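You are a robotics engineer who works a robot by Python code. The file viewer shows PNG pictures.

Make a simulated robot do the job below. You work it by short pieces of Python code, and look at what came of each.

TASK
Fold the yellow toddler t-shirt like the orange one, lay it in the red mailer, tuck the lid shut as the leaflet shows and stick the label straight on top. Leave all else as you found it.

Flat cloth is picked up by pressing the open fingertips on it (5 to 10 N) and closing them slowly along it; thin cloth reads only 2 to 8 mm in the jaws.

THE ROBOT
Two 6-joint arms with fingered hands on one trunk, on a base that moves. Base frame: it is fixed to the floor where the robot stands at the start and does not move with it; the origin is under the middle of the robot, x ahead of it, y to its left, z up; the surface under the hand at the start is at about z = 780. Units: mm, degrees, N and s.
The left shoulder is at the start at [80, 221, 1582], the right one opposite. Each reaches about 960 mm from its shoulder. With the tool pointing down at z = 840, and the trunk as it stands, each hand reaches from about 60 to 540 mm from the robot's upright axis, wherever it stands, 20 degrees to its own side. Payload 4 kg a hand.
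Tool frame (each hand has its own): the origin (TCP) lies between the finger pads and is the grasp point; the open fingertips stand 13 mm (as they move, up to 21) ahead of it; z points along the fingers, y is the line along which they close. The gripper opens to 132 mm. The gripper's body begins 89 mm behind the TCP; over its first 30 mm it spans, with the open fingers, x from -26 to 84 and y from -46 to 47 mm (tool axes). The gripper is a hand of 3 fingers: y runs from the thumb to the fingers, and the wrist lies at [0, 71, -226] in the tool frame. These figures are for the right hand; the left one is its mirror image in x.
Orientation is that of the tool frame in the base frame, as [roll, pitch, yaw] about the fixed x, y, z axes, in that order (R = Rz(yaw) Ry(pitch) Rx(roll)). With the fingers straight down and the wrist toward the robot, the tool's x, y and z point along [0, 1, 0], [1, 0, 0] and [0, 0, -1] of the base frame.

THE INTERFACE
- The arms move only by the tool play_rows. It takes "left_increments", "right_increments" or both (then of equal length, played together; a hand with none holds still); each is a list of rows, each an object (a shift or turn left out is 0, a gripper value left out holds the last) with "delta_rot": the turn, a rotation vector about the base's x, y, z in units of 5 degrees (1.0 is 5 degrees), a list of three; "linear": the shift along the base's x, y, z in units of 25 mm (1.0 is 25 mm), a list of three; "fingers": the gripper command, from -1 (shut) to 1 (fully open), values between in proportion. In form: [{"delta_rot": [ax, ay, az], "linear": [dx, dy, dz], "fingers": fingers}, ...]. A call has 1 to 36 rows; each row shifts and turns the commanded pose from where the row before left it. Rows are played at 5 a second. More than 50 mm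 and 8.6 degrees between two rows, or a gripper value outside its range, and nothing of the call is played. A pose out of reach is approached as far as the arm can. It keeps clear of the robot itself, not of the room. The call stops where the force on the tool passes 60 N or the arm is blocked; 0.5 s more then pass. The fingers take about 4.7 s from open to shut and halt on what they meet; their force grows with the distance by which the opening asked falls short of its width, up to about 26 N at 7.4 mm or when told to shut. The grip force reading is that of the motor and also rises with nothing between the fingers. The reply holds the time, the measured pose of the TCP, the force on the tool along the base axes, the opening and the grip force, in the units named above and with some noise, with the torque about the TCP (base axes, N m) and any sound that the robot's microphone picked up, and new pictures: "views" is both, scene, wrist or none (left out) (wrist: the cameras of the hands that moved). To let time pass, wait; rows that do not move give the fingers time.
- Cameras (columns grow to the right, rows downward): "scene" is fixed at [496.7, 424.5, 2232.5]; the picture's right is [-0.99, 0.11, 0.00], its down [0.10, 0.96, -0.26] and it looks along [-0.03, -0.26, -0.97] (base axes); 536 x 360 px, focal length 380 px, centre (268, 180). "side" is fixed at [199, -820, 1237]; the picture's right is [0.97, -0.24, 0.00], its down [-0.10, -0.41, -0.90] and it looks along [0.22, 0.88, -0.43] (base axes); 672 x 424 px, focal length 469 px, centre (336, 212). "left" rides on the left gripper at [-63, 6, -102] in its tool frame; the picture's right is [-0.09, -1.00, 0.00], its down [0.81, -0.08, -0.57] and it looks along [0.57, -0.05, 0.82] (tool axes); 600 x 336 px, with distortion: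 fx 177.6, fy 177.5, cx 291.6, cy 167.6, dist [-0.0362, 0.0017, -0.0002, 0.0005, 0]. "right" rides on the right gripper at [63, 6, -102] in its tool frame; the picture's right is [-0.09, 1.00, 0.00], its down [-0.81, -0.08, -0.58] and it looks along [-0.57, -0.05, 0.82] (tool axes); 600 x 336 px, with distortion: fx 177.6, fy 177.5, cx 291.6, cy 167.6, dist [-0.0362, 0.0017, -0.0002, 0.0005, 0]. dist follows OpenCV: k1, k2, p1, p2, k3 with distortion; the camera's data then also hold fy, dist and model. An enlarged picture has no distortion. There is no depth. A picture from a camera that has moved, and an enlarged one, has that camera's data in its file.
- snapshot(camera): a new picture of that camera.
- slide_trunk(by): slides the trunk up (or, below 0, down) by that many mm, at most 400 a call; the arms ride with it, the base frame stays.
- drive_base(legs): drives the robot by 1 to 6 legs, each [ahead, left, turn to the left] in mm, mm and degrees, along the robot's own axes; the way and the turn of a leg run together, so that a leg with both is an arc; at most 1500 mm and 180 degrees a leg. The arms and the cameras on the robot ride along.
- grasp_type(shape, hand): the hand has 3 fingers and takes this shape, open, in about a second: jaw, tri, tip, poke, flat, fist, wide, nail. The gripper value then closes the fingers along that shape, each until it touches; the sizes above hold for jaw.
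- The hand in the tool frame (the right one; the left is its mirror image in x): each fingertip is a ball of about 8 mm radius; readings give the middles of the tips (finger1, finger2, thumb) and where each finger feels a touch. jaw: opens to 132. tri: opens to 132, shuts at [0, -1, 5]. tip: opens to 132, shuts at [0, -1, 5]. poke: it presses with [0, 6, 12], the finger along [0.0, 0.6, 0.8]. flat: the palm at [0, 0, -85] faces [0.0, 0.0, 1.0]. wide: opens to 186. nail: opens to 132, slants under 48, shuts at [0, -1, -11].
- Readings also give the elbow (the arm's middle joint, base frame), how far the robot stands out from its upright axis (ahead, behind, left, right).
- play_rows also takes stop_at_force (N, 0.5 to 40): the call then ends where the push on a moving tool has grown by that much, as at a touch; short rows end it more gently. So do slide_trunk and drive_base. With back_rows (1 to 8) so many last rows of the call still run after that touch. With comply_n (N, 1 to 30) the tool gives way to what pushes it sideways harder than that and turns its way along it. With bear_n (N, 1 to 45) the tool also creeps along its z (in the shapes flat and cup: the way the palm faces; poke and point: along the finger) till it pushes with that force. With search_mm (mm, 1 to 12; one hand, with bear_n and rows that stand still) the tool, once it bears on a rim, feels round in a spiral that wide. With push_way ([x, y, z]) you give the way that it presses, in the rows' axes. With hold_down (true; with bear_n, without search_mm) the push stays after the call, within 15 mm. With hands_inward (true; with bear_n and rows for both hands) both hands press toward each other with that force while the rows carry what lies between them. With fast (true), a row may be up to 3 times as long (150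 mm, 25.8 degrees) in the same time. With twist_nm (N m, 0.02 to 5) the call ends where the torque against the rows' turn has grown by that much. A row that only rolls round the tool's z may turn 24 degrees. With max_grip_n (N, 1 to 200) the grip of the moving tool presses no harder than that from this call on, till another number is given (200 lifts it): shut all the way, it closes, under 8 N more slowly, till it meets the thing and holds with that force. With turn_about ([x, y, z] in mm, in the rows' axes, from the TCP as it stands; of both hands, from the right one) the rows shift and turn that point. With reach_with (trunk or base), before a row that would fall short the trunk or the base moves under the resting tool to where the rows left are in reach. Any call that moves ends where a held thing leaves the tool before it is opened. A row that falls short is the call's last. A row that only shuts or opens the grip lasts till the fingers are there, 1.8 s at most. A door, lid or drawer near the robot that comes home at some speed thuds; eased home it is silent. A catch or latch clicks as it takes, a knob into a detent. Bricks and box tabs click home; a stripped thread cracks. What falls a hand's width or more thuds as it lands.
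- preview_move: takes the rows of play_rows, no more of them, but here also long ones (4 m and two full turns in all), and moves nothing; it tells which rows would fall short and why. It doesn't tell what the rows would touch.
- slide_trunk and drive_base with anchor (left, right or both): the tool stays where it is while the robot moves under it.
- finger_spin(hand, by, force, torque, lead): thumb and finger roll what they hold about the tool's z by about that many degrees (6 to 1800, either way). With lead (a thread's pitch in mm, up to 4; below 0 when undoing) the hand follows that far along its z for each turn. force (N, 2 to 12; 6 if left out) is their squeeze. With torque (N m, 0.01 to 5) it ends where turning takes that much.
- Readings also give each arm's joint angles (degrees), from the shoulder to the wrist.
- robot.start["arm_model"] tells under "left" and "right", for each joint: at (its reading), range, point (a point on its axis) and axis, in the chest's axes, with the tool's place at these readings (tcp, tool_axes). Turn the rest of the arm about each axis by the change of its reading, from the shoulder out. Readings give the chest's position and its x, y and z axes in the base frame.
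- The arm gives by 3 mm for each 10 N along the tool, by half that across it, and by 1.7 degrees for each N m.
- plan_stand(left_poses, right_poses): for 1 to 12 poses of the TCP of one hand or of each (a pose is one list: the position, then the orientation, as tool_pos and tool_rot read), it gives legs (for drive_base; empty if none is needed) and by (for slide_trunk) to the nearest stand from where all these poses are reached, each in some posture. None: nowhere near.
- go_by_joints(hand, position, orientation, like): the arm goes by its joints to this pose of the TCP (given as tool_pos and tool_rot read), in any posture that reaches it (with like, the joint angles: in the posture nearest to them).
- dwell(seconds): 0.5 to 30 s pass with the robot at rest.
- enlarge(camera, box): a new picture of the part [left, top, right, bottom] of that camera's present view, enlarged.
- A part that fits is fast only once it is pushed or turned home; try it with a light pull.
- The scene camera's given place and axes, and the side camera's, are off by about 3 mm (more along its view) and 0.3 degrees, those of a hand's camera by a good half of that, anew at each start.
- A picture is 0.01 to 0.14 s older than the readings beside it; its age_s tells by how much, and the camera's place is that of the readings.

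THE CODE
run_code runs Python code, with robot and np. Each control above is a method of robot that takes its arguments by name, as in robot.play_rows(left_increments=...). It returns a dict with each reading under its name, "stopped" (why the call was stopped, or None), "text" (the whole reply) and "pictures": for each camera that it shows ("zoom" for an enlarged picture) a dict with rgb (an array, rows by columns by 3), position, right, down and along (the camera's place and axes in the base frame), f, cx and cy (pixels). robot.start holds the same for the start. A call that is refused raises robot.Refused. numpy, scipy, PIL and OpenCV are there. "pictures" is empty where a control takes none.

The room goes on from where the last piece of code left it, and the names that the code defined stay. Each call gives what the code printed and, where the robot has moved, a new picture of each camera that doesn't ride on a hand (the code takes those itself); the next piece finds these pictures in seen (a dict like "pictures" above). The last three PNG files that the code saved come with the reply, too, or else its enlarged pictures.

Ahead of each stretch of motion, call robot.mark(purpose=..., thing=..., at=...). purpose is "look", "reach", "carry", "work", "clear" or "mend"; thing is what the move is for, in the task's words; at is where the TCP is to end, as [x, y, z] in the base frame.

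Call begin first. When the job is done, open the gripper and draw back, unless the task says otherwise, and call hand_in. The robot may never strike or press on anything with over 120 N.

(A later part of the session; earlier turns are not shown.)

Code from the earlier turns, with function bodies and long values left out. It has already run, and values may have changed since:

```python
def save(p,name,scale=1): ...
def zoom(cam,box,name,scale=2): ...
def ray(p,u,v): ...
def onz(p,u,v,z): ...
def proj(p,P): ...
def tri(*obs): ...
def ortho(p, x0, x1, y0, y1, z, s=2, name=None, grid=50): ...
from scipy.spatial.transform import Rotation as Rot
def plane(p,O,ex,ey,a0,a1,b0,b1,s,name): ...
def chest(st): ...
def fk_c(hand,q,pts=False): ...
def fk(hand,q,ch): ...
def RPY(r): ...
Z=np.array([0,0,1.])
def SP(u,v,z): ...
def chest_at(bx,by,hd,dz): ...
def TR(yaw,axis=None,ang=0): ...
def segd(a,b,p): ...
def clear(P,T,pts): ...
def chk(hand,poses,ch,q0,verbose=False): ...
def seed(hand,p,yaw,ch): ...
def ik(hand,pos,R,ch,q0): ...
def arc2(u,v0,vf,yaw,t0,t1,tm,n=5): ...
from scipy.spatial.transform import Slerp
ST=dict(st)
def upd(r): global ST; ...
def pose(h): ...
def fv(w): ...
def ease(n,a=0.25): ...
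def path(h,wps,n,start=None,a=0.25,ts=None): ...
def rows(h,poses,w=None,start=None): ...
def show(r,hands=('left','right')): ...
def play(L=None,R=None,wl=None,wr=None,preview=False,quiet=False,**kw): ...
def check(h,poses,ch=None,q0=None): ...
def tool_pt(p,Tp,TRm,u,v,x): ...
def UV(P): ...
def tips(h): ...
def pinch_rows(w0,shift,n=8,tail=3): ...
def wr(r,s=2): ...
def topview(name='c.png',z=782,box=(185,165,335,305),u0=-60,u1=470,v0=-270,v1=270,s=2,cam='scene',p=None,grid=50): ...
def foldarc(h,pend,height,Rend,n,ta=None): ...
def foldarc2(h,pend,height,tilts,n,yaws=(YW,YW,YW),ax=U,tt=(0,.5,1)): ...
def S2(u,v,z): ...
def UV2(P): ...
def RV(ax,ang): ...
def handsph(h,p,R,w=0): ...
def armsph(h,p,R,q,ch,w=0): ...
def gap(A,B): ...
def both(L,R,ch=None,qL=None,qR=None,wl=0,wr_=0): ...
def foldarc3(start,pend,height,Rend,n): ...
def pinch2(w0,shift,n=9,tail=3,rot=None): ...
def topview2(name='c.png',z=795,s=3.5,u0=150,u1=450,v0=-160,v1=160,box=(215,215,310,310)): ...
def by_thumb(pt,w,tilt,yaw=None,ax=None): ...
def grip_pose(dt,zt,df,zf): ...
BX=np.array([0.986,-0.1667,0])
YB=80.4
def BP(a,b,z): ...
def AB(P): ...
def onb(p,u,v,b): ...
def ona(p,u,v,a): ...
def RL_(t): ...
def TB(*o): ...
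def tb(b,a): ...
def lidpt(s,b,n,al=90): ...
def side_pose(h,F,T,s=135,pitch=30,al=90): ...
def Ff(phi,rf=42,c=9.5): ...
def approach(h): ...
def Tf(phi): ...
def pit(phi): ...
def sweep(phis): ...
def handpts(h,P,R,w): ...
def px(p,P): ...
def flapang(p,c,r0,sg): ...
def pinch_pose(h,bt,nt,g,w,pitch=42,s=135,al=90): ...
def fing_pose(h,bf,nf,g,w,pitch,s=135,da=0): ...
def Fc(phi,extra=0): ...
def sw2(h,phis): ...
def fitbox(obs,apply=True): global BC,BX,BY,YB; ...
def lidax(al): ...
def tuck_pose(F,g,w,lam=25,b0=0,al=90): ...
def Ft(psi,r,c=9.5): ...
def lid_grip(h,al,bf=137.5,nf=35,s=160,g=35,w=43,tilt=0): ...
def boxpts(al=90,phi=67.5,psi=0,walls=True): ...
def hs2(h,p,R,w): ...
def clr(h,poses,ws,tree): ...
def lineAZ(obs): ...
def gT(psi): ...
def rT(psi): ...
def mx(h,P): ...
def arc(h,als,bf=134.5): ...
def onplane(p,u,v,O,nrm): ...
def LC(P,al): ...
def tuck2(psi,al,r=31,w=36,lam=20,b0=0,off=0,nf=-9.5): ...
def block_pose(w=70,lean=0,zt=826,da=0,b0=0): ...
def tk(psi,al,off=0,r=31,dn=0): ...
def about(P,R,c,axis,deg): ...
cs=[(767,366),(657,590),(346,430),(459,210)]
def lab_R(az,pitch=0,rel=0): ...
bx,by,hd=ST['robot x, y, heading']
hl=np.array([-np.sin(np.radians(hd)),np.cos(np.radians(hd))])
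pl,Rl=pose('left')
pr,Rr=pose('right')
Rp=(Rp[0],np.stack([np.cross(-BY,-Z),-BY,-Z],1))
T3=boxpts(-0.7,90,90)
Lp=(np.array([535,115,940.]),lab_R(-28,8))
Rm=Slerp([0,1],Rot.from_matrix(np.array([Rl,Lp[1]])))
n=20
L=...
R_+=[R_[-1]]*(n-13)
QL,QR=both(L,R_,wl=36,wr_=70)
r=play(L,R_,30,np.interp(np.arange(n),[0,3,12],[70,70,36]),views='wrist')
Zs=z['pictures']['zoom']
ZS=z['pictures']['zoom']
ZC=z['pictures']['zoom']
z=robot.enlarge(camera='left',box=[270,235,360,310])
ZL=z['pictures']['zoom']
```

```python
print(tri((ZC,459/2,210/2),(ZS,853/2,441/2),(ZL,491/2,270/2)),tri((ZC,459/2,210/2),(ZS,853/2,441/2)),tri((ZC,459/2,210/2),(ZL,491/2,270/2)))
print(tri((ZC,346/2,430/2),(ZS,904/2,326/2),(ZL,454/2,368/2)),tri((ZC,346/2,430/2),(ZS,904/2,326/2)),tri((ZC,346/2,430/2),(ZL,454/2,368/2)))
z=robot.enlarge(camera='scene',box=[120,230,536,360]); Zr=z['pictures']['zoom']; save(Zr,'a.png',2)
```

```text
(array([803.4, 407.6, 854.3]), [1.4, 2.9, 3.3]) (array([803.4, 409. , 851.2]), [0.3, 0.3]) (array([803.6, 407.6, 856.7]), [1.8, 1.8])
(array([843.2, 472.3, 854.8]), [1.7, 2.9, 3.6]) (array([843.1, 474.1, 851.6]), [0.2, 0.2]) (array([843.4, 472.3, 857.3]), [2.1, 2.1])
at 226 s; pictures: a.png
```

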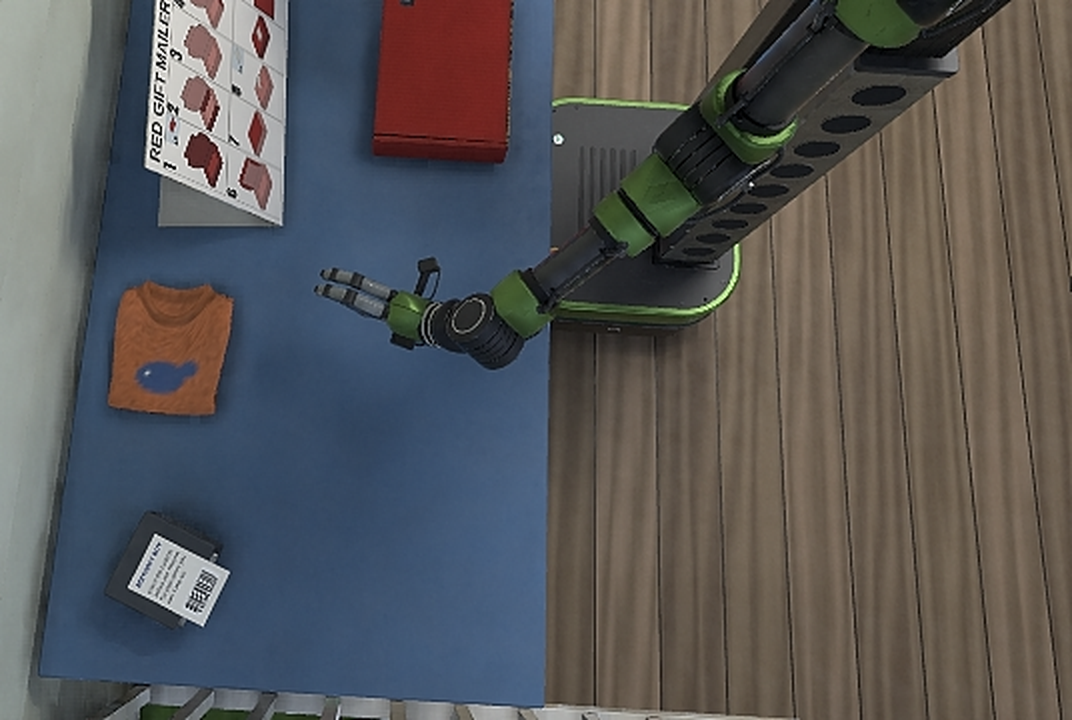

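```python
ZL0=854.5
CL=np.array([onz(ZC,u/2,v/2,ZL0) for u,v in cs]); print(CL.round(1))
mid=(CL[0]+CL[1])/2; u_=(CL[2]+CL[3])/2-mid; print(np.linalg.norm(u_),np.linalg.norm(CL[0]-CL[1])); u_/=np.linalg.norm(u_); AZ=np.degrees(np.arctan2(u_[1],u_[0])); print(AZ)
print('peel bar',[(onz(ZC,u/2,v/2,ZL0)-mid)@u_ for u,v in [(719,297),(573,592),(697,288),(552,582)]])
print('table left edge',onz(Zr,20,337.5,780),onz(Zr,272.5,353,780),'strip',onz(Zr,350,356,1000),onz(Zr,350,356,100))
REL=10
for sh in (330,380):
  for dz in (-130,-160,-190,-220):
    ch=chest_at(bx+hl[0]*sh,by+hl[1]*sh,hd,dz); R=lab_R(AZ,2,REL); P=mid+12*u_-4.5*R[:,2]
    q,e=ik('left',P,R,ch,[20,20,0,50,60,-60,-60]); T,_,PJ=fk('left',q,ch)
    out=[]
    for back in (0,-60):
        ch2=chest_at(bx+hl[0]*back,by+hl[1]*back,hd,dz)
        q2,e2=ik('left',BP(-45,-19,890),lab_R(YB-90,27,REL),ch2,[-40,-10,0,100,-15,-70,40]); q3,e3=ik('right',BP(40,-19,857),Rp[1],ch2,ST['right_joint angles']); out+=[q2.round(),round(e2),q3.round()[[0,3,5]]]
    print(sh,dz,q.round(),round(e),'wrist',(P+R@np.array([0,71,-226])).round(),'elbow',PJ[3].round(),'|',*out)
```

```text
[[705.3 468.6 854.5]
 [745.  533.5 854.5]
 [842.6 473.9 854.5]
 [802.9 409.  854.5]]
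114.41191799489488 76.04790279553755
-31.399502581362277
peel bar [np.float64(24.1521917678945), np.float64(24.214952170480327), np.float64(31.99106528863445), np.float64(31.766081795921934)]
table left edge [985.9 578.1 780. ] [300.2 690.8 780. ] strip [ 152.4  675.8 1000. ] [-99.  859.3 100. ]
330 -130 [ 37.  28.   0.  31.  60. -40. -90.] 0 wrist [523. 578. 933.] elbow [ 277.  454. 1140.] | [-64. -10.   0. 102. -23. -90.  72.] 0 [-18.  93. -84.] [-59. -18.   0. 109. -23. -87.  67.] 0 [-25.  88. -79.]
330 -160 [ 37.  23.   0.  46.  51. -45. -78.] 0 wrist [523. 578. 933.] elbow [ 250.  440. 1091.] | [-64. -10.   0. 107. -24. -94.  70.] 0 [-18.  97. -88.] [-59. -18.   0. 114. -23. -91.  65.] 0 [-25.  93. -83.]
330 -190 [ 37.  20.   0.  56.  46. -50. -71.] 0 wrist [523. 578. 933.] elbow [ 235.  432. 1052.] | [-64.  -9.   0. 112. -24. -99.  68.] 0 [-18. 102. -92.] [-59. -18.   0. 119. -23. -96.  63.] 0 [-25.  98. -87.]
330 -220 [ 37.  18.   0.  64.  43. -54. -65.] 0 wrist [523. 578. 933.] elbow [ 225.  427. 1017.] | [ -64.   -9.    0.  116.  -24. -104.   66.] 0 [-18. 106. -96.] [ -59.  -17.    0.  124.  -23. -101.   61.] 0 [-25. 102. -91.]
380 -130 [ 32.  20.   0.  45.  54. -39. -79.] 0 wrist [523. 578. 933.] elbow [ 251.  469. 1113.] | [-64. -10.   0. 102. -23. -90.  72.] 0 [-18.  93. -84.] [-59. -18.   0. 109. -23. -87.  67.] 0 [-25.  88. -79.]
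380 -160 [ 32.  16.   0.  56.  47. -44. -70.] 0 wrist [523. 578. 933.] elbow [ 231.  461. 1074.] | [-64. -10.   0. 107. -24. -94.  70.] 0 [-18.  97. -88.] [-59. -18.   0. 114. -23. -91.  65.] 0 [-25.  93. -83.]
380 -190 [ 32.  14.   0.  64.  43. -48. -64.] 0 wrist [523. 578. 933.] elbow [ 219.  456. 1038.] | [-64.  -9.   0. 112. -24. -99.  68.] 0 [-18. 102. -92.] [-59. -18.   0. 119. -23. -96.  63.] 0 [-25.  98. -87.]
380 -220 [ 32.  13.   0.  71.  40. -52. -59.] 0 wrist [523. 578. 933.] elbow [ 211.  453. 1005.] | [ -64.   -9.    0.  116.  -24. -104.   66.] 0 [-18. 106. -96.] [ -59.  -17.    0.  124.  -23. -101.   61.] 0 [-25. 102. -91.]
at 226 s; pictures: none, as the robot has not moved
```

```python
robot.mark(purpose='reach',thing='label',at=[595.,439.,939.])
r=upd(robot.slide_trunk(by=-160,anchor='both')); show(r)
if not r['stopped']:
    r=upd(robot.drive_base(legs=[[0,330,0]])); show(r); print(ST['robot x, y, heading'],ST['chest position'])
r=robot.snapshot(camera='left'); PL=r['pictures']['left']; save(PL,'a.png',2)
z=robot.enlarge(camera='side',box=[380,110,460,170]); ZS=z['pictures']['zoom']; save(ZS,'b.png',2)
```

```text
t 228.9 stopped: None
left [534.6, 114.3, 939.4] [98.3, 0.4, 62.3] F [0.6, -1.6, 6.0] w 29.2 g 0.2
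right [377.2, -332.1, 951.3] [-179.9, -0.3, -10.4] F [0.1, 0.0, 0.3] w 36.6 g 0.0
t 231.4 stopped: None
left [593.1, 437.2, 939.8] [98.3, 0.3, 62.3] F [0.9, -1.3, 5.6] w 29.2 g 0.1
right [435.5, -9.1, 950.0] [-179.7, -0.3, -10.4] F [-0.2, 0.4, 0.1] w 36.6 g 0.0
[-33.8, 155.5, -10.1] [-29.6, 153.7, 1422.2]
at 231 s; pictures: scene, side, a.png, b.png
```

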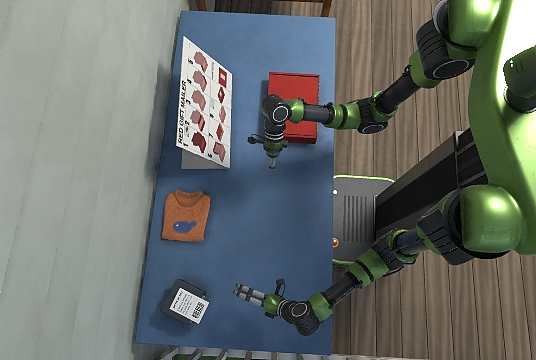

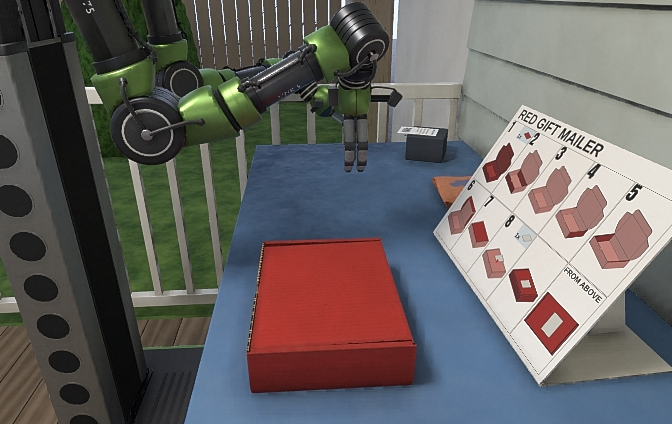

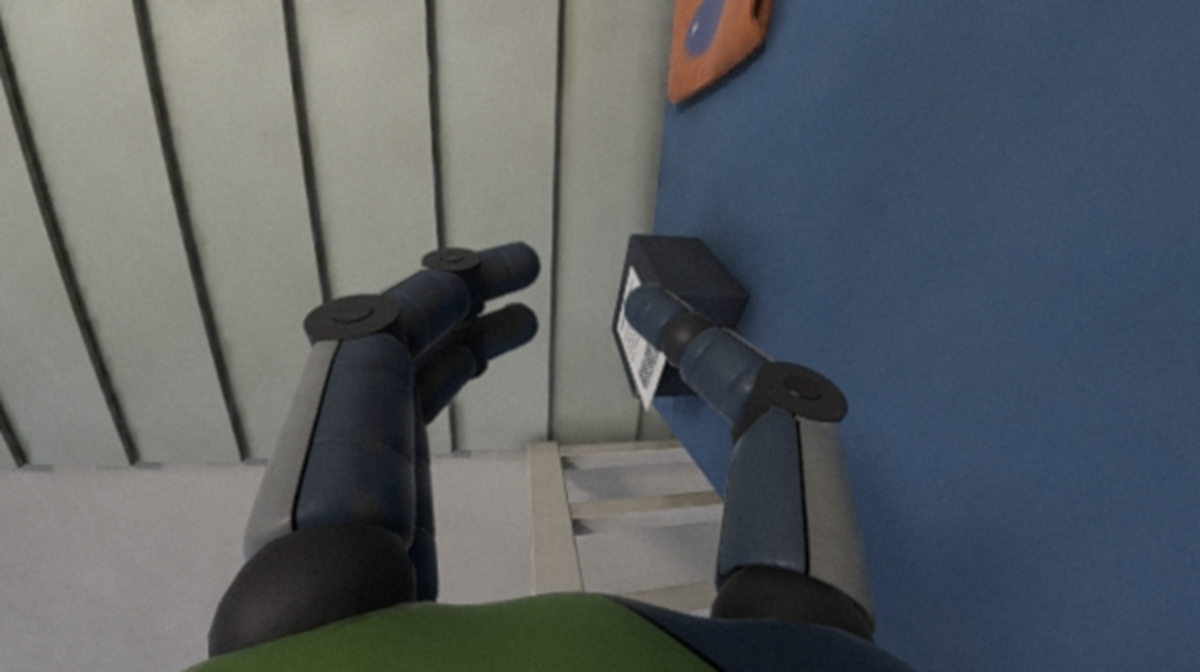

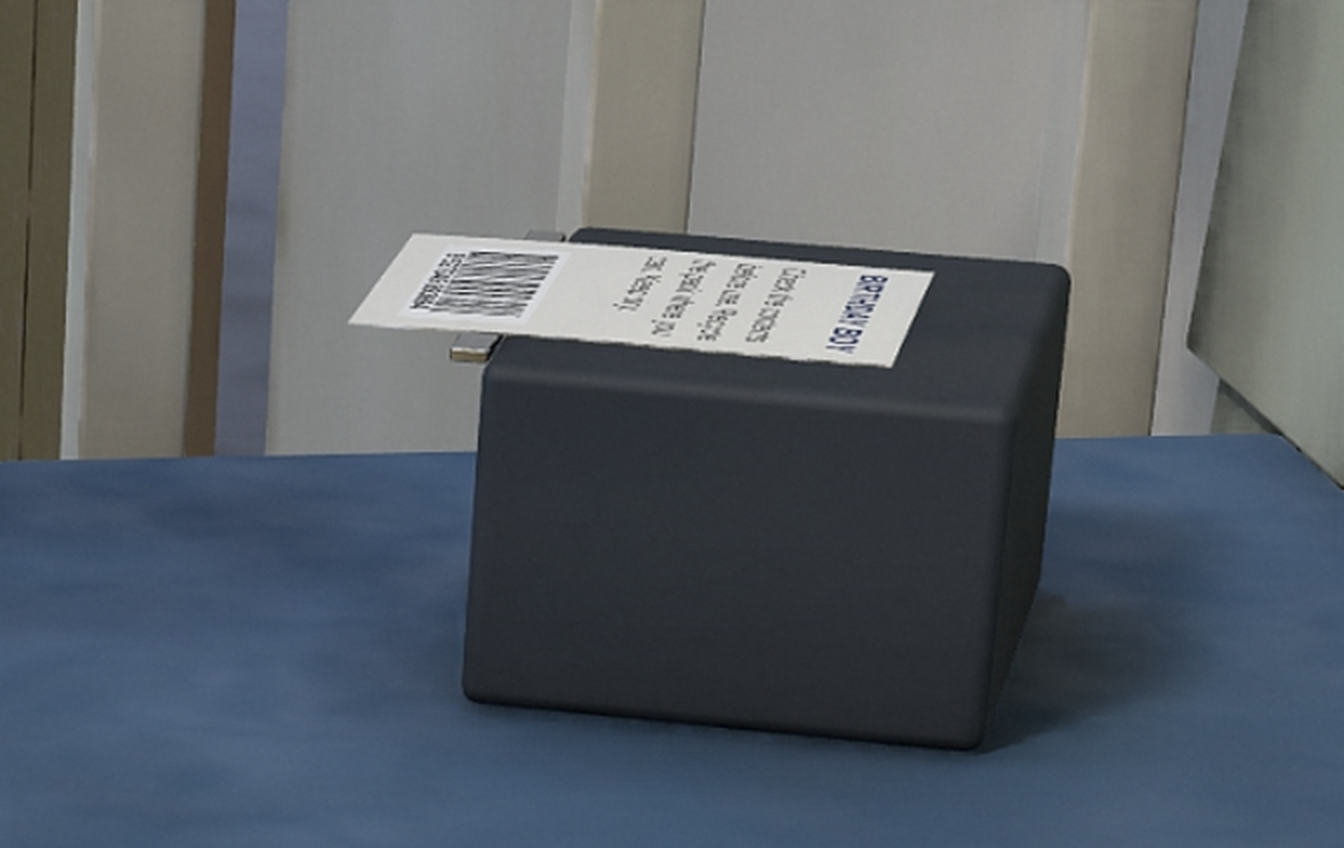

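```python
print(tri((ZC,767/2,366/2),(ZS,349/2,323/2)),tri((ZC,657/2,590/2),(ZS,412/2,234/2)),tri((ZC,657/2,590/2),(PL,647/2,410/2)),tri((ZS,412/2,234/2),(PL,647/2,410/2)))
Rk=lab_R(AZ,2,REL); Pk=mid+12*u_-4.5*Rk[:,2]; Pk[2]=854
pl,Rl=pose('left')
L=path('left',[(Pk-85*u_+22*Z,Slerp([0,1],Rot.from_matrix(np.array([Rl,Rk])))(.8).as_matrix()),(Pk-42*u_,Rk)],10,ts=[0,.65,1])
check('left',L); print(mx('left',L),min((lambda C:(C[0][:,2]-C[1]).min())(hs2('left',p,R,26)) for p,R in L))
robot.mark(purpose='reach',thing='label',at=[float(x) for x in Pk])
r=play(L,None,24,views='wrist'); PL=r['pictures']['left']; save(PL,'a.png',2)
z=robot.enlarge(camera='side',box=[340,110,460,180]); ZS=z['pictures']['zoom']; save(ZS,'b.png',2)
z=robot.enlarge(camera='scene',box=[160,268,300,350]); ZC2=z['pictures']['zoom']; save(ZC2,'c.png',2)
```

```text
(array([705.7, 468.8, 850.9]), [0.1, 0.1]) (array([745.3, 533.9, 850.7]), [0.4, 0.4]) (array([745.3, 531.1, 857.2]), [2.3, 2.3]) (array([743.1, 527.7, 855.3]), [2.9, 2.9])
left err 0.0 lidclear 499 min [ 41.  -1.   0.  51.  37. -73. -80.] max [ 47.  19.   0.  95.  51. -49. -62.] maxstep 7.0
(np.float64(1.3), np.float64(32.4)) 796.2251580259535
t 233.9 stopped: None
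left [696.0, 521.0, 852.6] [91.9, -0.3, 68.8] F [0.5, -2.6, 6.1] w 26.2 g 0.1
right [436.0, -6.0, 950.3] [-179.9, -0.3, -10.4] F [-0.1, -0.1, 0.4] w 36.6 g 0.0
  > left joints allow a turn about the tool's z of: [50.0, -40.0]
at 234 s; pictures: scene, side, a.png, b.png, c.png
```

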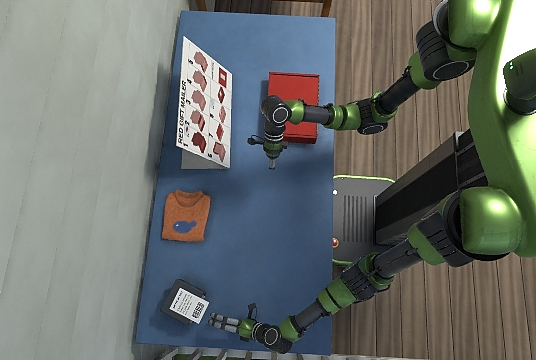

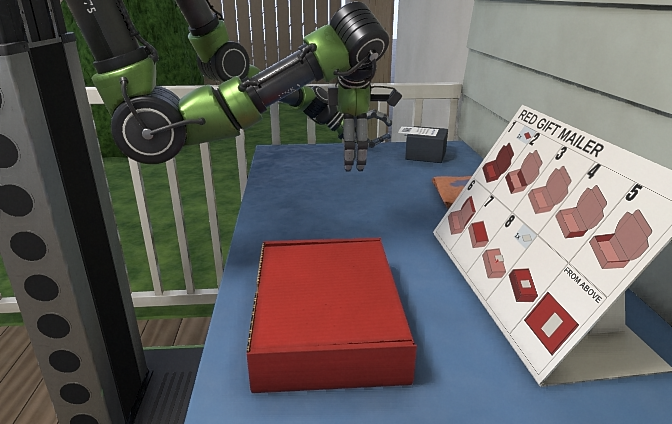

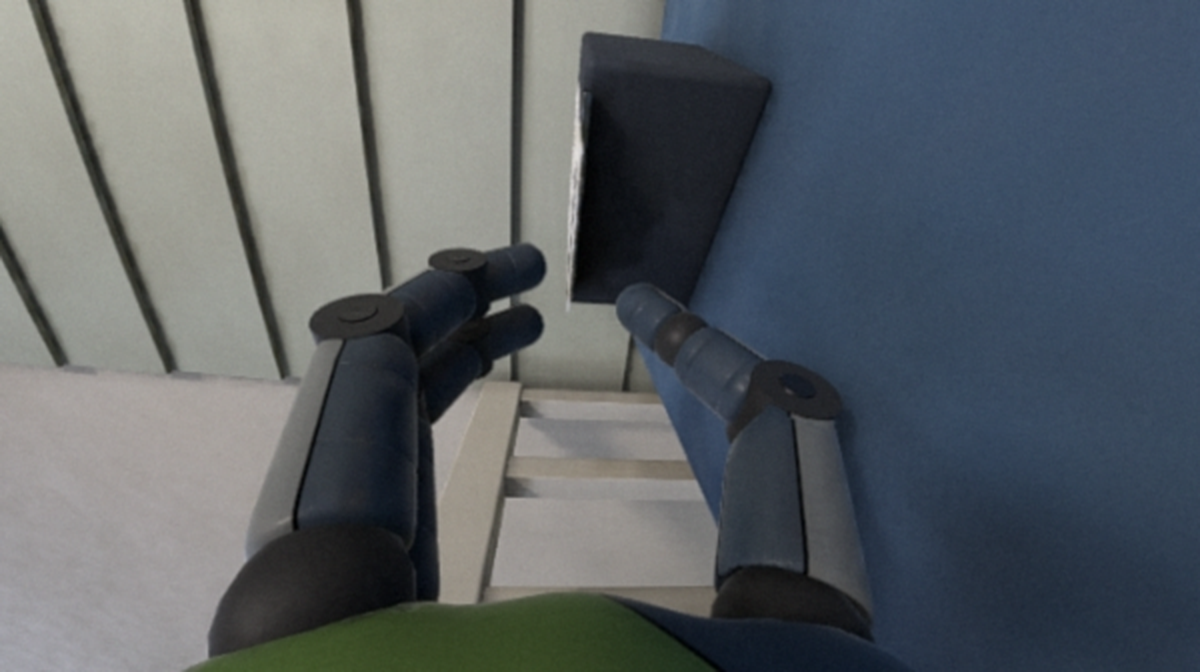

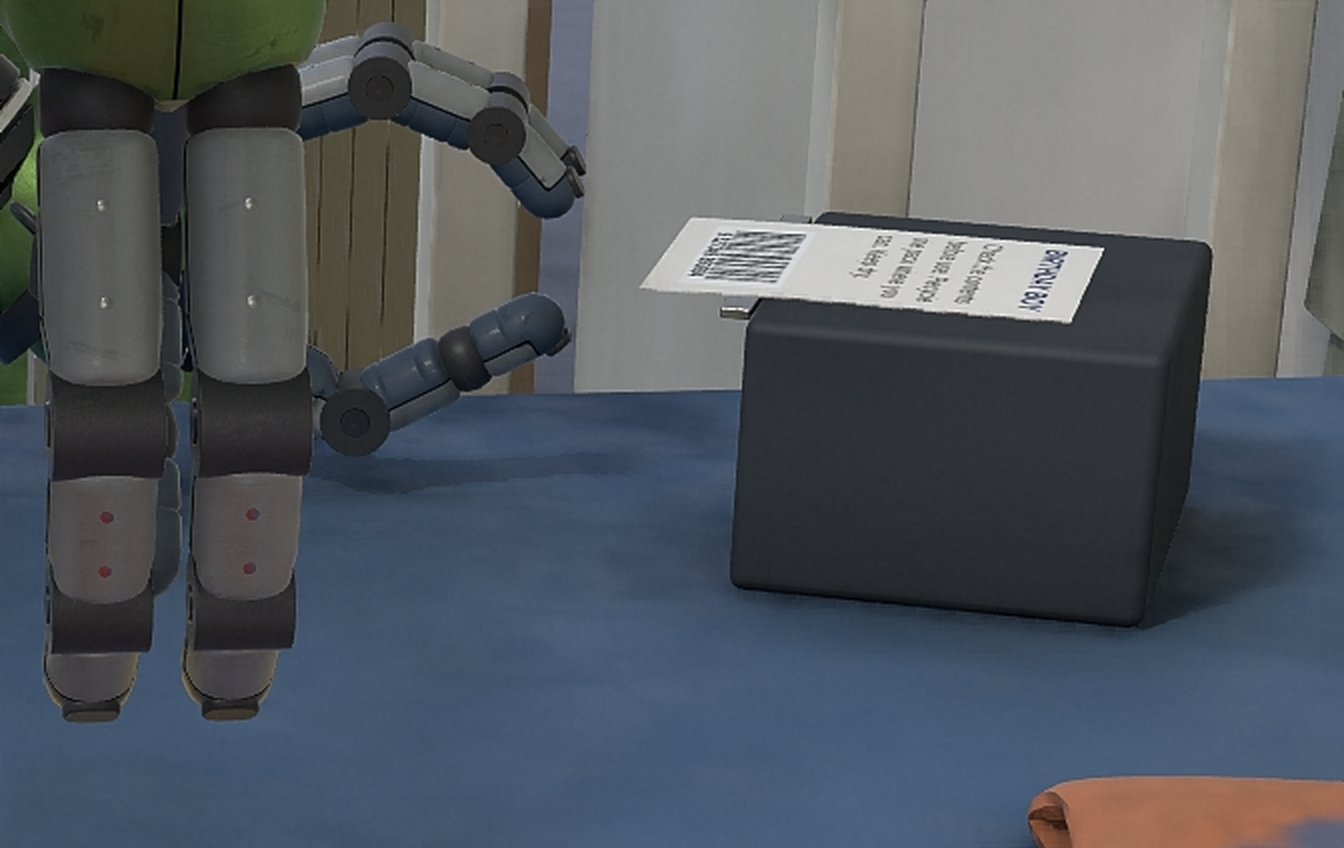

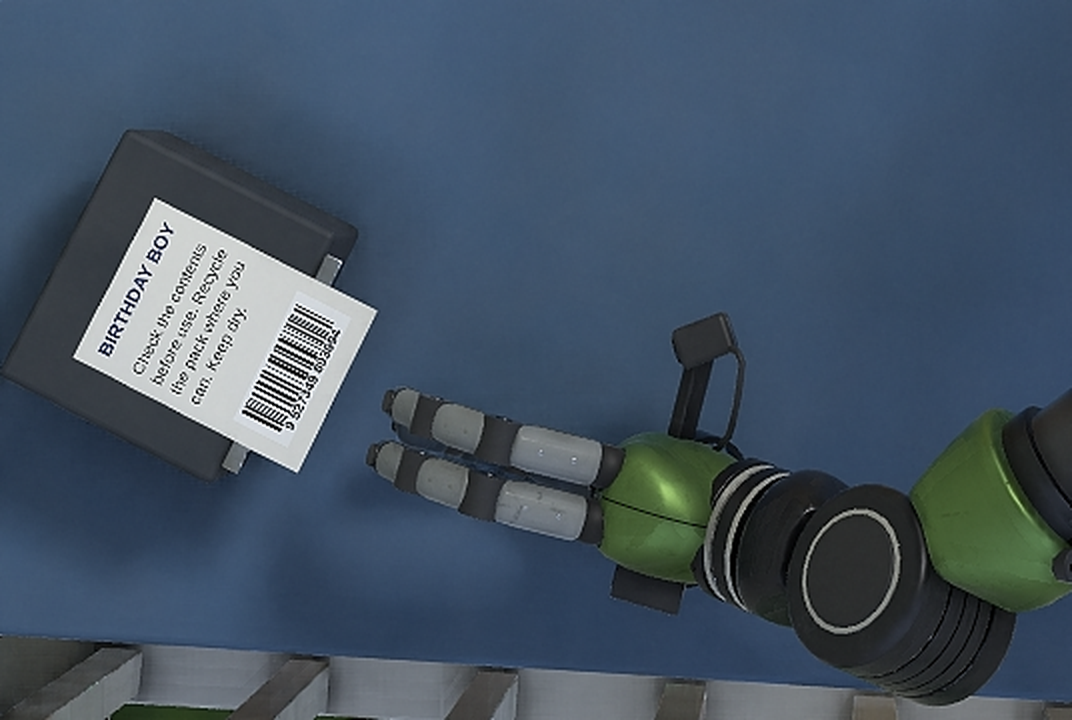

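```python
z=robot.enlarge(camera='left',box=[255,30,335,175]); ZL=z['pictures']['zoom']; save(ZL,'a.png',2)
for zz in (852,855,858):
    print(zz,(proj(ZL,np.c_[CL[:,:2],np.full(4,zz)])*2).round().tolist())
print(np.array(tips('left')).round(1), [(t-mid)@u_ for t in tips('left')])
print(tri((ZC2,384/2,402/2),(ZS,583/2,185/2)))
```

```text
852 [[612.0, 219.0], [571.0, 597.0], [569.0, 350.0], [593.0, 59.0]]
855 [[592.0, 217.0], [557.0, 596.0], [559.0, 349.0], [581.0, 57.0]]
858 [[571.0, 215.0], [543.0, 595.0], [550.0, 349.0], [569.0, 56.0]]
[[696.  507.5 871.7]
 [705.5 529.8 873.1]
 [699.5 520.3 831.6]] [np.float64(-28.273456510805755), np.float64(-31.745823587998682), np.float64(-31.92444254965908)]
(array([702.6, 507. , 869.4]), [0.2, 0.2])
at 234 s; pictures: a.png
```

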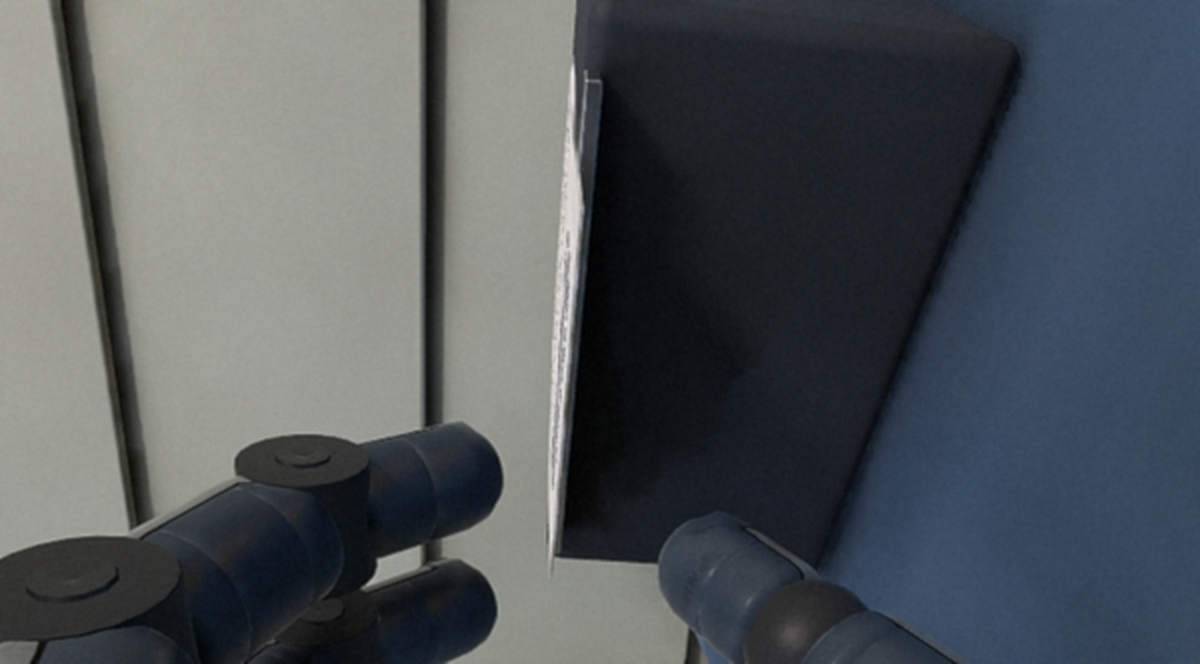

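```python
pl,Rl=pose('left')
Pk2=pl+43*u_; Pk2[2]=856
L=path('left',[(Pk2,Rk)],6)
robot.mark(purpose='reach',thing='label',at=[float(x) for x in Pk2])
r=play(L+[L[-1]]*5,None,[24,22,20,18,16,14,9,4,0,0,0],max_grip_n=12,views='wrist'); PL=r['pictures']['left']; save(PL,'a.png',2)
print(np.array(tips('left')).round(1), [round((t-mid)@u_,1) for t in tips('left')],ST['left_fingertips'])
z=robot.enlarge(camera='side',box=[360,110,460,175]); ZS=z['pictures']['zoom']; save(ZS,'b.png',2)
z=robot.enlarge(camera='scene',box=[155,268,255,340]); ZC2=z['pictures']['zoom']; save(ZC2,'c.png',2)
```

```text
t 237.7 stopped: None
left [732.8, 498.1, 856.0] [91.9, -0.2, 68.3] F [1.1, -2.7, 7.0] w 3.6 g 11.9
right [436.1, -6.0, 950.2] [-179.9, -0.3, -10.4] F [0.1, -0.2, 0.3] w 36.6 g 0.1
  > left_mean force: [0.44, -2.5, 6.63]
  > left_touch: [[-11.9, 0.6, 4.4], [12.4, 0.8, 3.5], [0.6, 1.3, 2.3]]
  > right_mean force: [-0.05, -0.08, 0.3]
  > left joints allow a turn about the tool's z of: [40.0, -30.0]
[[732.  485.2 862.9]
 [741.2 507.8 863.1]
 [733.8 497.4 849. ]] [np.float64(14.1), np.float64(10.2), np.float64(9.3)] [[-12.3, 7.1, 3.8], [12.2, 7.2, 4.0], [-0.3, -7.0, 1.4]]
at 238 s; pictures: scene, side, a.png, b.png, c.png
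```

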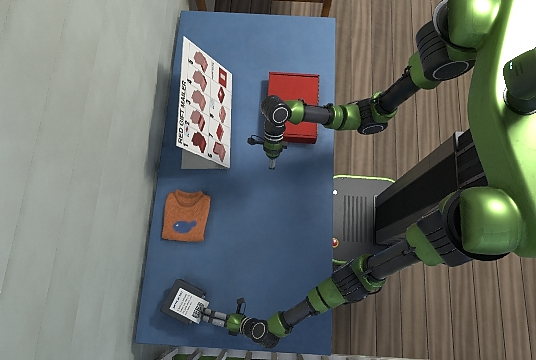

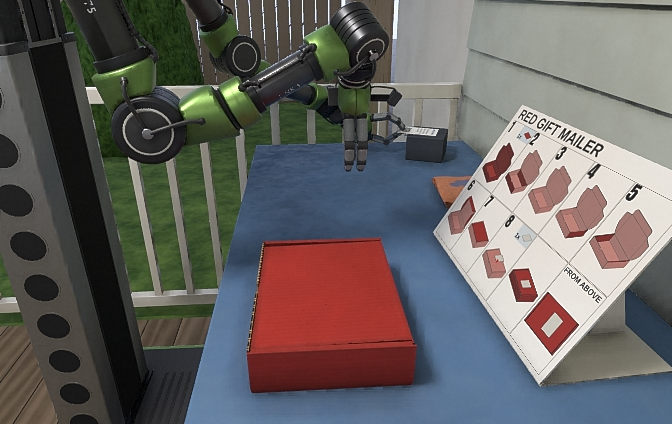

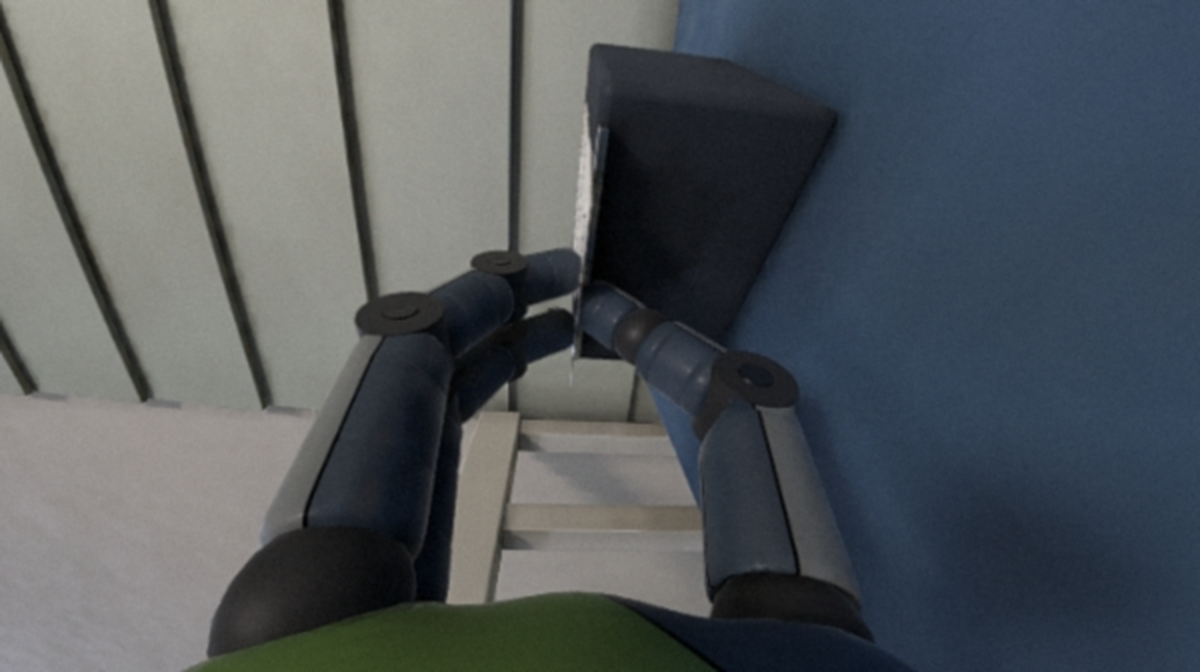

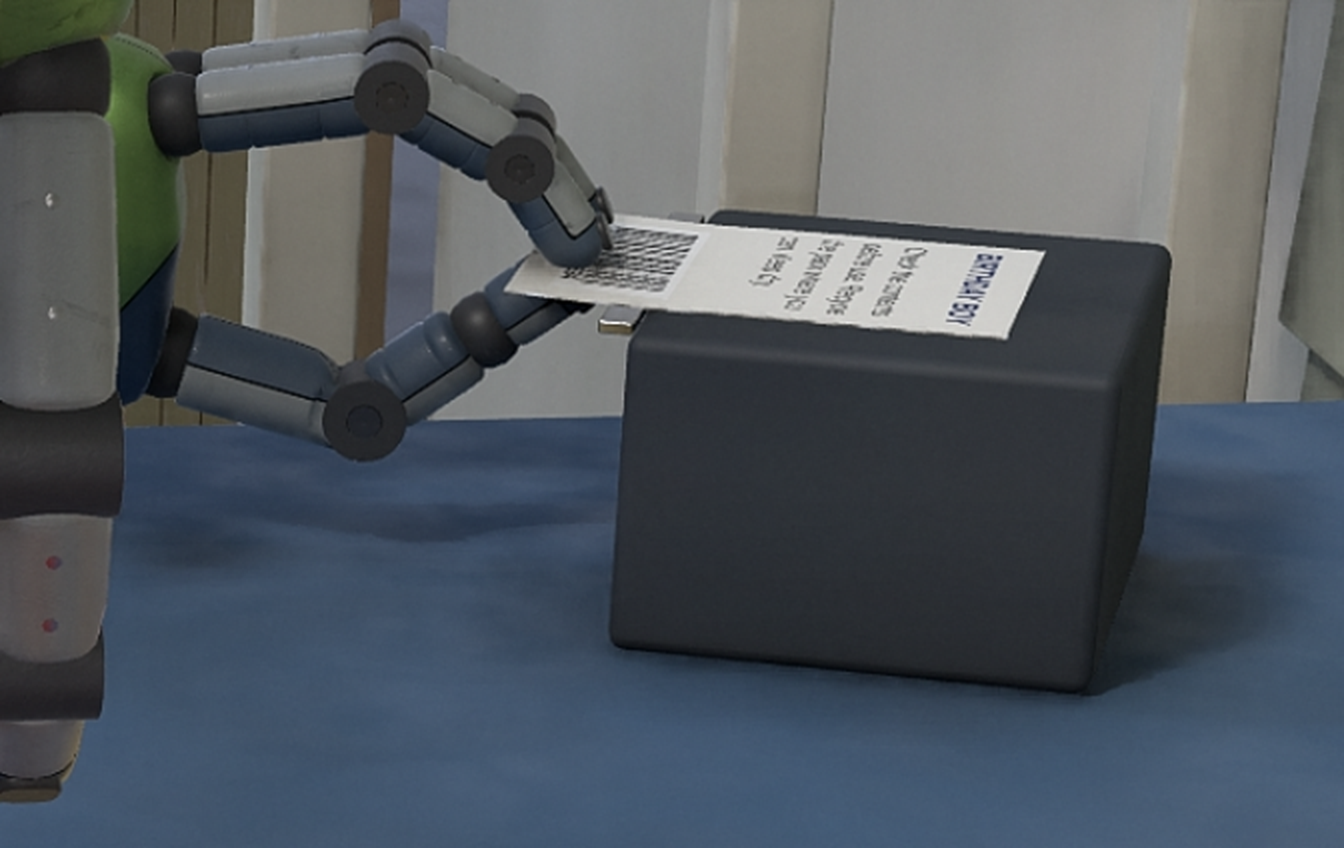

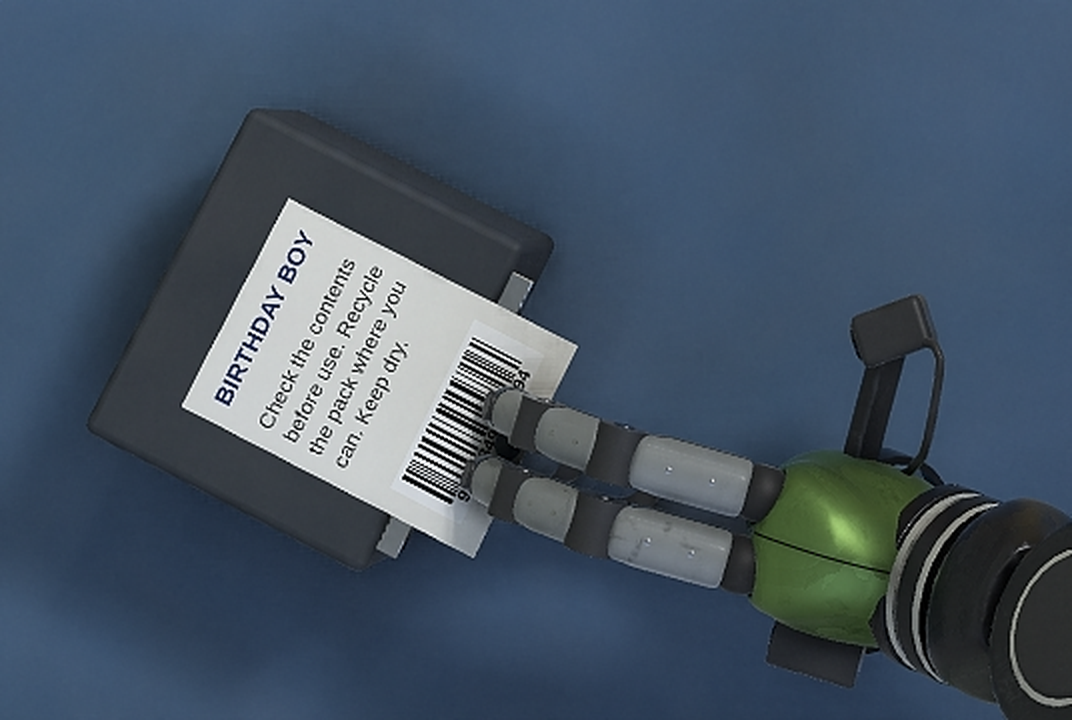

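```python
pl,Rl=pose('left')
L=[(pl-u_*d+Z*h_,Rl) for d,h_ in ((1,1.5),(2.5,3.5),(4.5,6),(7,9),(10,12),(13,15),(16,18))]
robot.mark(purpose='carry',thing='label',at=[float(x) for x in L[-1][0]])
r=play(L,None,stop_at_force=7,views='wrist'); PL=r['pictures']['left']; save(PL,'a.png',2); print(r['text'][:600])
z=robot.enlarge(camera='side',box=[360,105,460,170]); ZS=z['pictures']['zoom']; save(ZS,'b.png',2)
z=robot.enlarge(camera='scene',box=[155,268,255,340]); ZC2=z['pictures']['zoom']; save(ZC2,'c.png',2)
```

```text
t 239.6 stopped: None
left [718.8, 506.7, 874.5] [91.9, -0.2, 68.3] F [1.0, -2.9, 6.0] w 3.2 g 11.8
right [436.0, -6.0, 950.3] [-179.9, -0.3, -10.4] F [0.0, 0.2, 0.4] w 36.6 g 0.0
  > left_touch: [[-12.1, 1.5, 2.4], [12.2, 0.7, 3.3], [-1.3, 0.8, 3.0]]
  > left joints allow a turn about the tool's z of: [50.0, -50.0]
time_s: 239.6
left_tool_pos: [718.8, 506.7, 874.5]
left_tool_rot: [91.9, -0.2, 68.3]
left_wrist_force: [1.0, -2.9, 6.0]
left_ft_torque: [0.44, 1.03, 0.32]
left_grip_width: 3.2
left_grasp_force: 11.8
left_shape: jaw
left_fingertips: [[-12.3, 7.1, 3.8], [12.2, 7.2, 4.0], [-0.3, -7.0, 1.4]]
left_touch: [[-12.1, 1.5, 2.4], [12.2, 0.7, 3.3], [-1.3, 0.8, 3.0]]
left_joint angles: [38.7, 19.5, 0.0, 55.1, 47.9, -50.2, -74.0]
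left_elbow: [228.0, 436.0, 1082.0]
right_tool_pos: [436.0, -6.0, 950.3]
right_tool_rot: [-179.9, -0.3, -10.4]
right_wrist_force: [0.0, 0.2, 0.4]
right_ft_torque: [-0.04, 0.0, -0.01
at 240 s; pictures: scene, side, a.png, b.png, c.png
```

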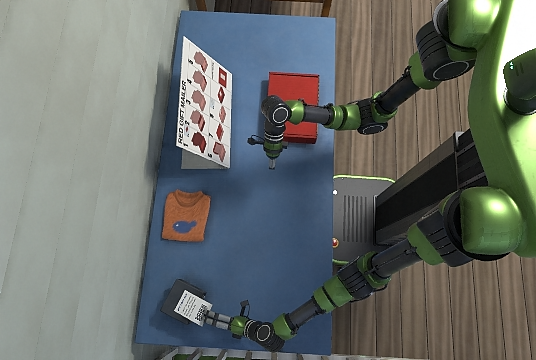

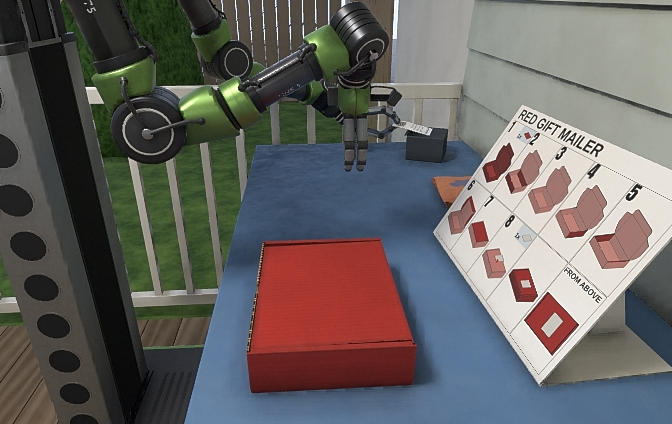

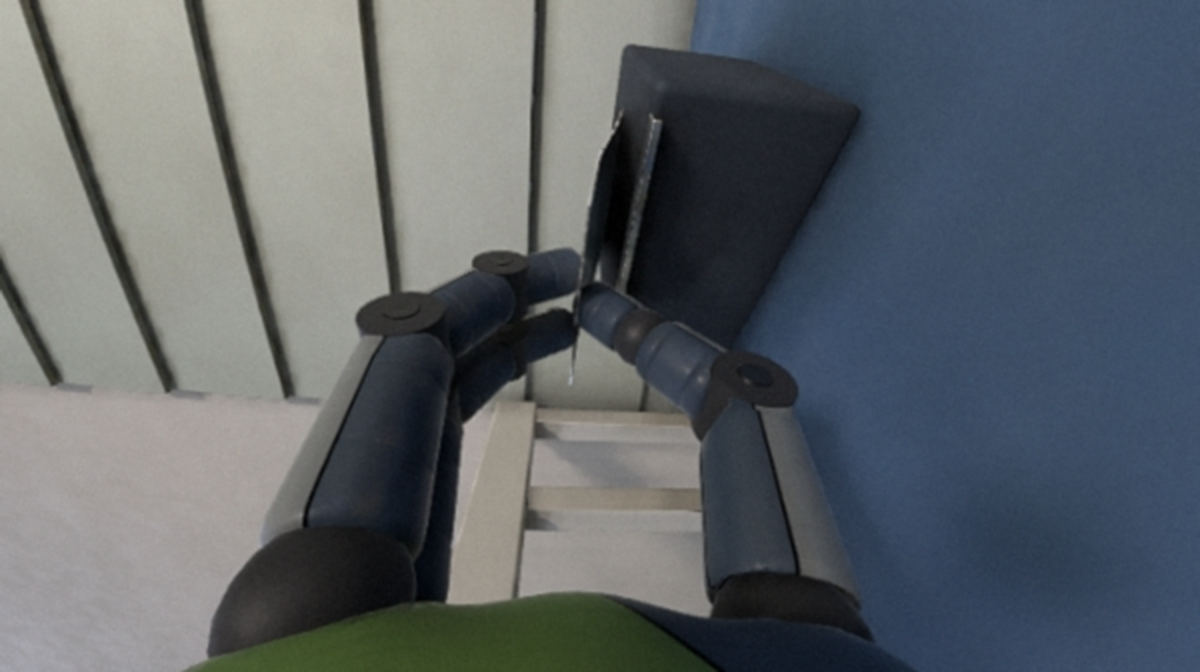

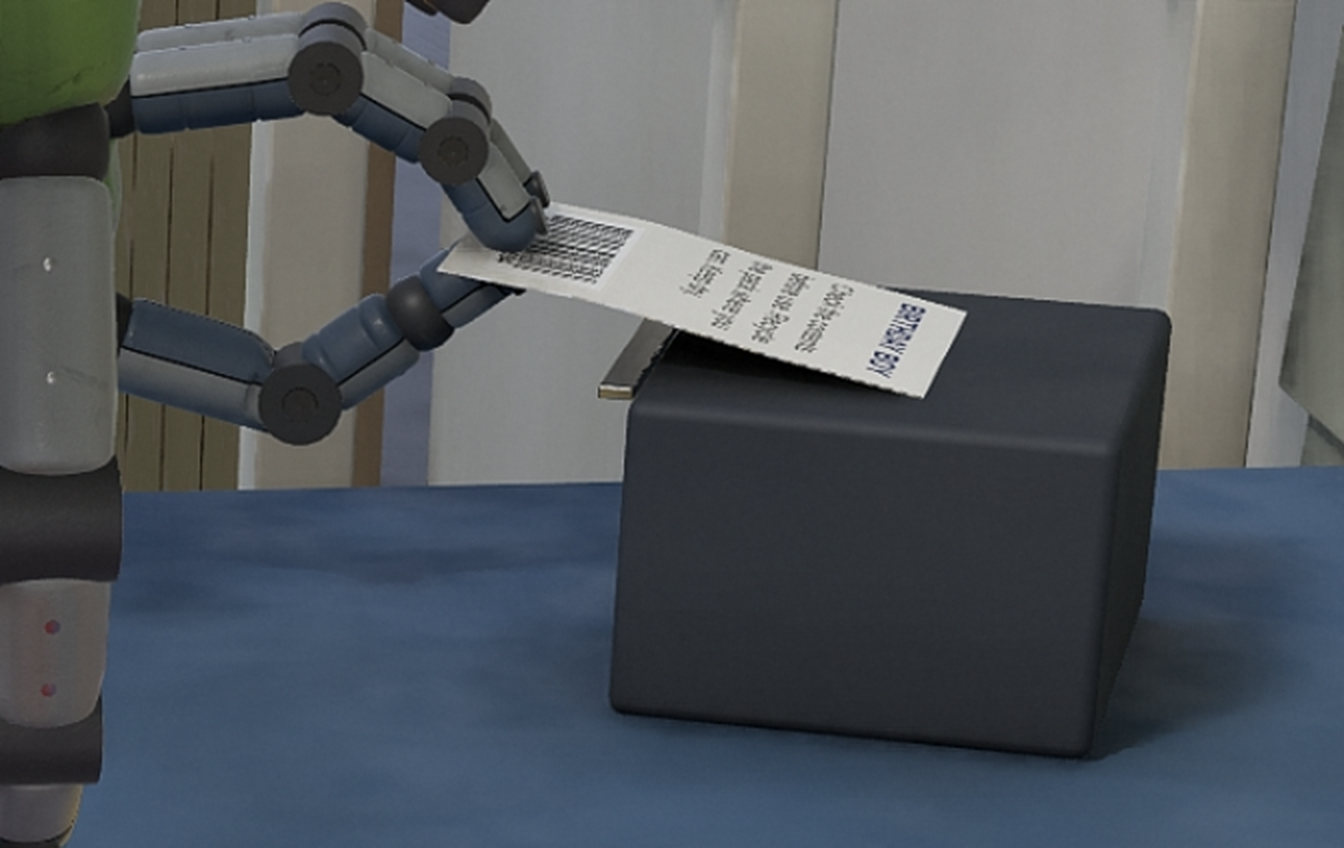

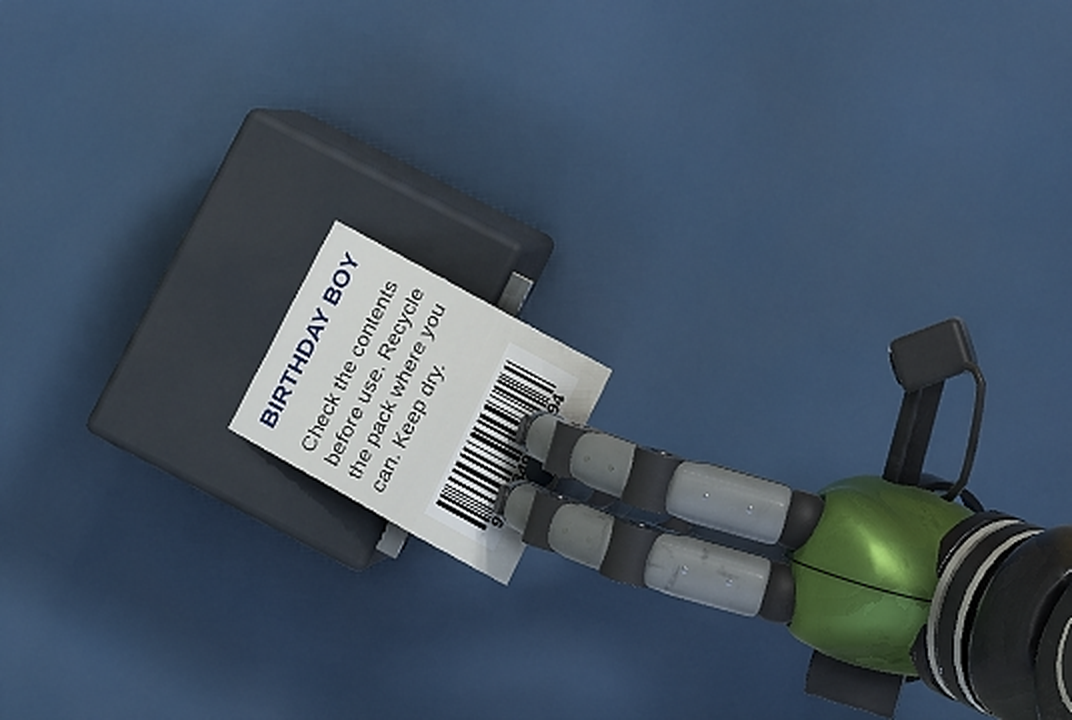

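```python
pl,Rl=pose('left'); pr,Rr=pose('right'); print(AB(pl),AB(pr))
DRV=380
Rc=lab_R(YB-90,15,REL); Pc=BP(-40,-19+DRV,955)
Rm=Slerp([0,1],Rot.from_matrix(np.array([Rl,Rc])))
n=24
L=path('left',[(pl-25*u_+40*Z,Rm(.04).as_matrix()),(BP(170,700,955),Rm(.35).as_matrix()),(BP(95,520,958),Rm(.72).as_matrix()),(Pc,Rc)],n,ts=[0,.14,.38,.68,1])
print(mx('left',L)); QL,QR=both(L,[(pr,Rr)]*n,wl=0,wr_=36); print(QL.round()[::3])
play(L,None,preview=True);
```

```text
[244.6 817.  874.5] [ 59.  261.7 950.3]
(np.float64(1.6), np.float64(36.8))
left err 0.0 lidclear 198 min [-64. -22.   0.  55. -34. -92. -74.] max [ 41.  20.   0. 121.  48. -51.  69.] maxstep 11.0
right err 0.0 lidclear 8 min [ -10.    8.    0.  108.   41. -104.  115.] max [ -10.    8.    0.  108.   41. -104.  115.] maxstep 0.0
gap (62, 4, 14) 23
[[ 39.  20.   0.  55.  48. -51. -74.]
 [ 40.  17.   0.  64.  44. -56. -69.]
 [ 38.   6.   0.  85.  36. -61. -55.]
 [ 25.  -7.   0. 105.  22. -60. -34.]
 [  7. -16.   0. 115.   4. -58.  -8.]
 [-17. -21.   0. 120. -16. -63.  23.]
 [-42. -22.   0. 121. -29. -76.  49.]
 [-59. -19.   0. 120. -34. -88.  65.]]
every row is in reach
left fingertips at the last pose, as now bent (base frame): [[362.0, 97.0, 961.0], [363.0, 121.0, 962.0], [357.0, 110.0, 949.0]]
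at 240 s; pictures: scene, side
```

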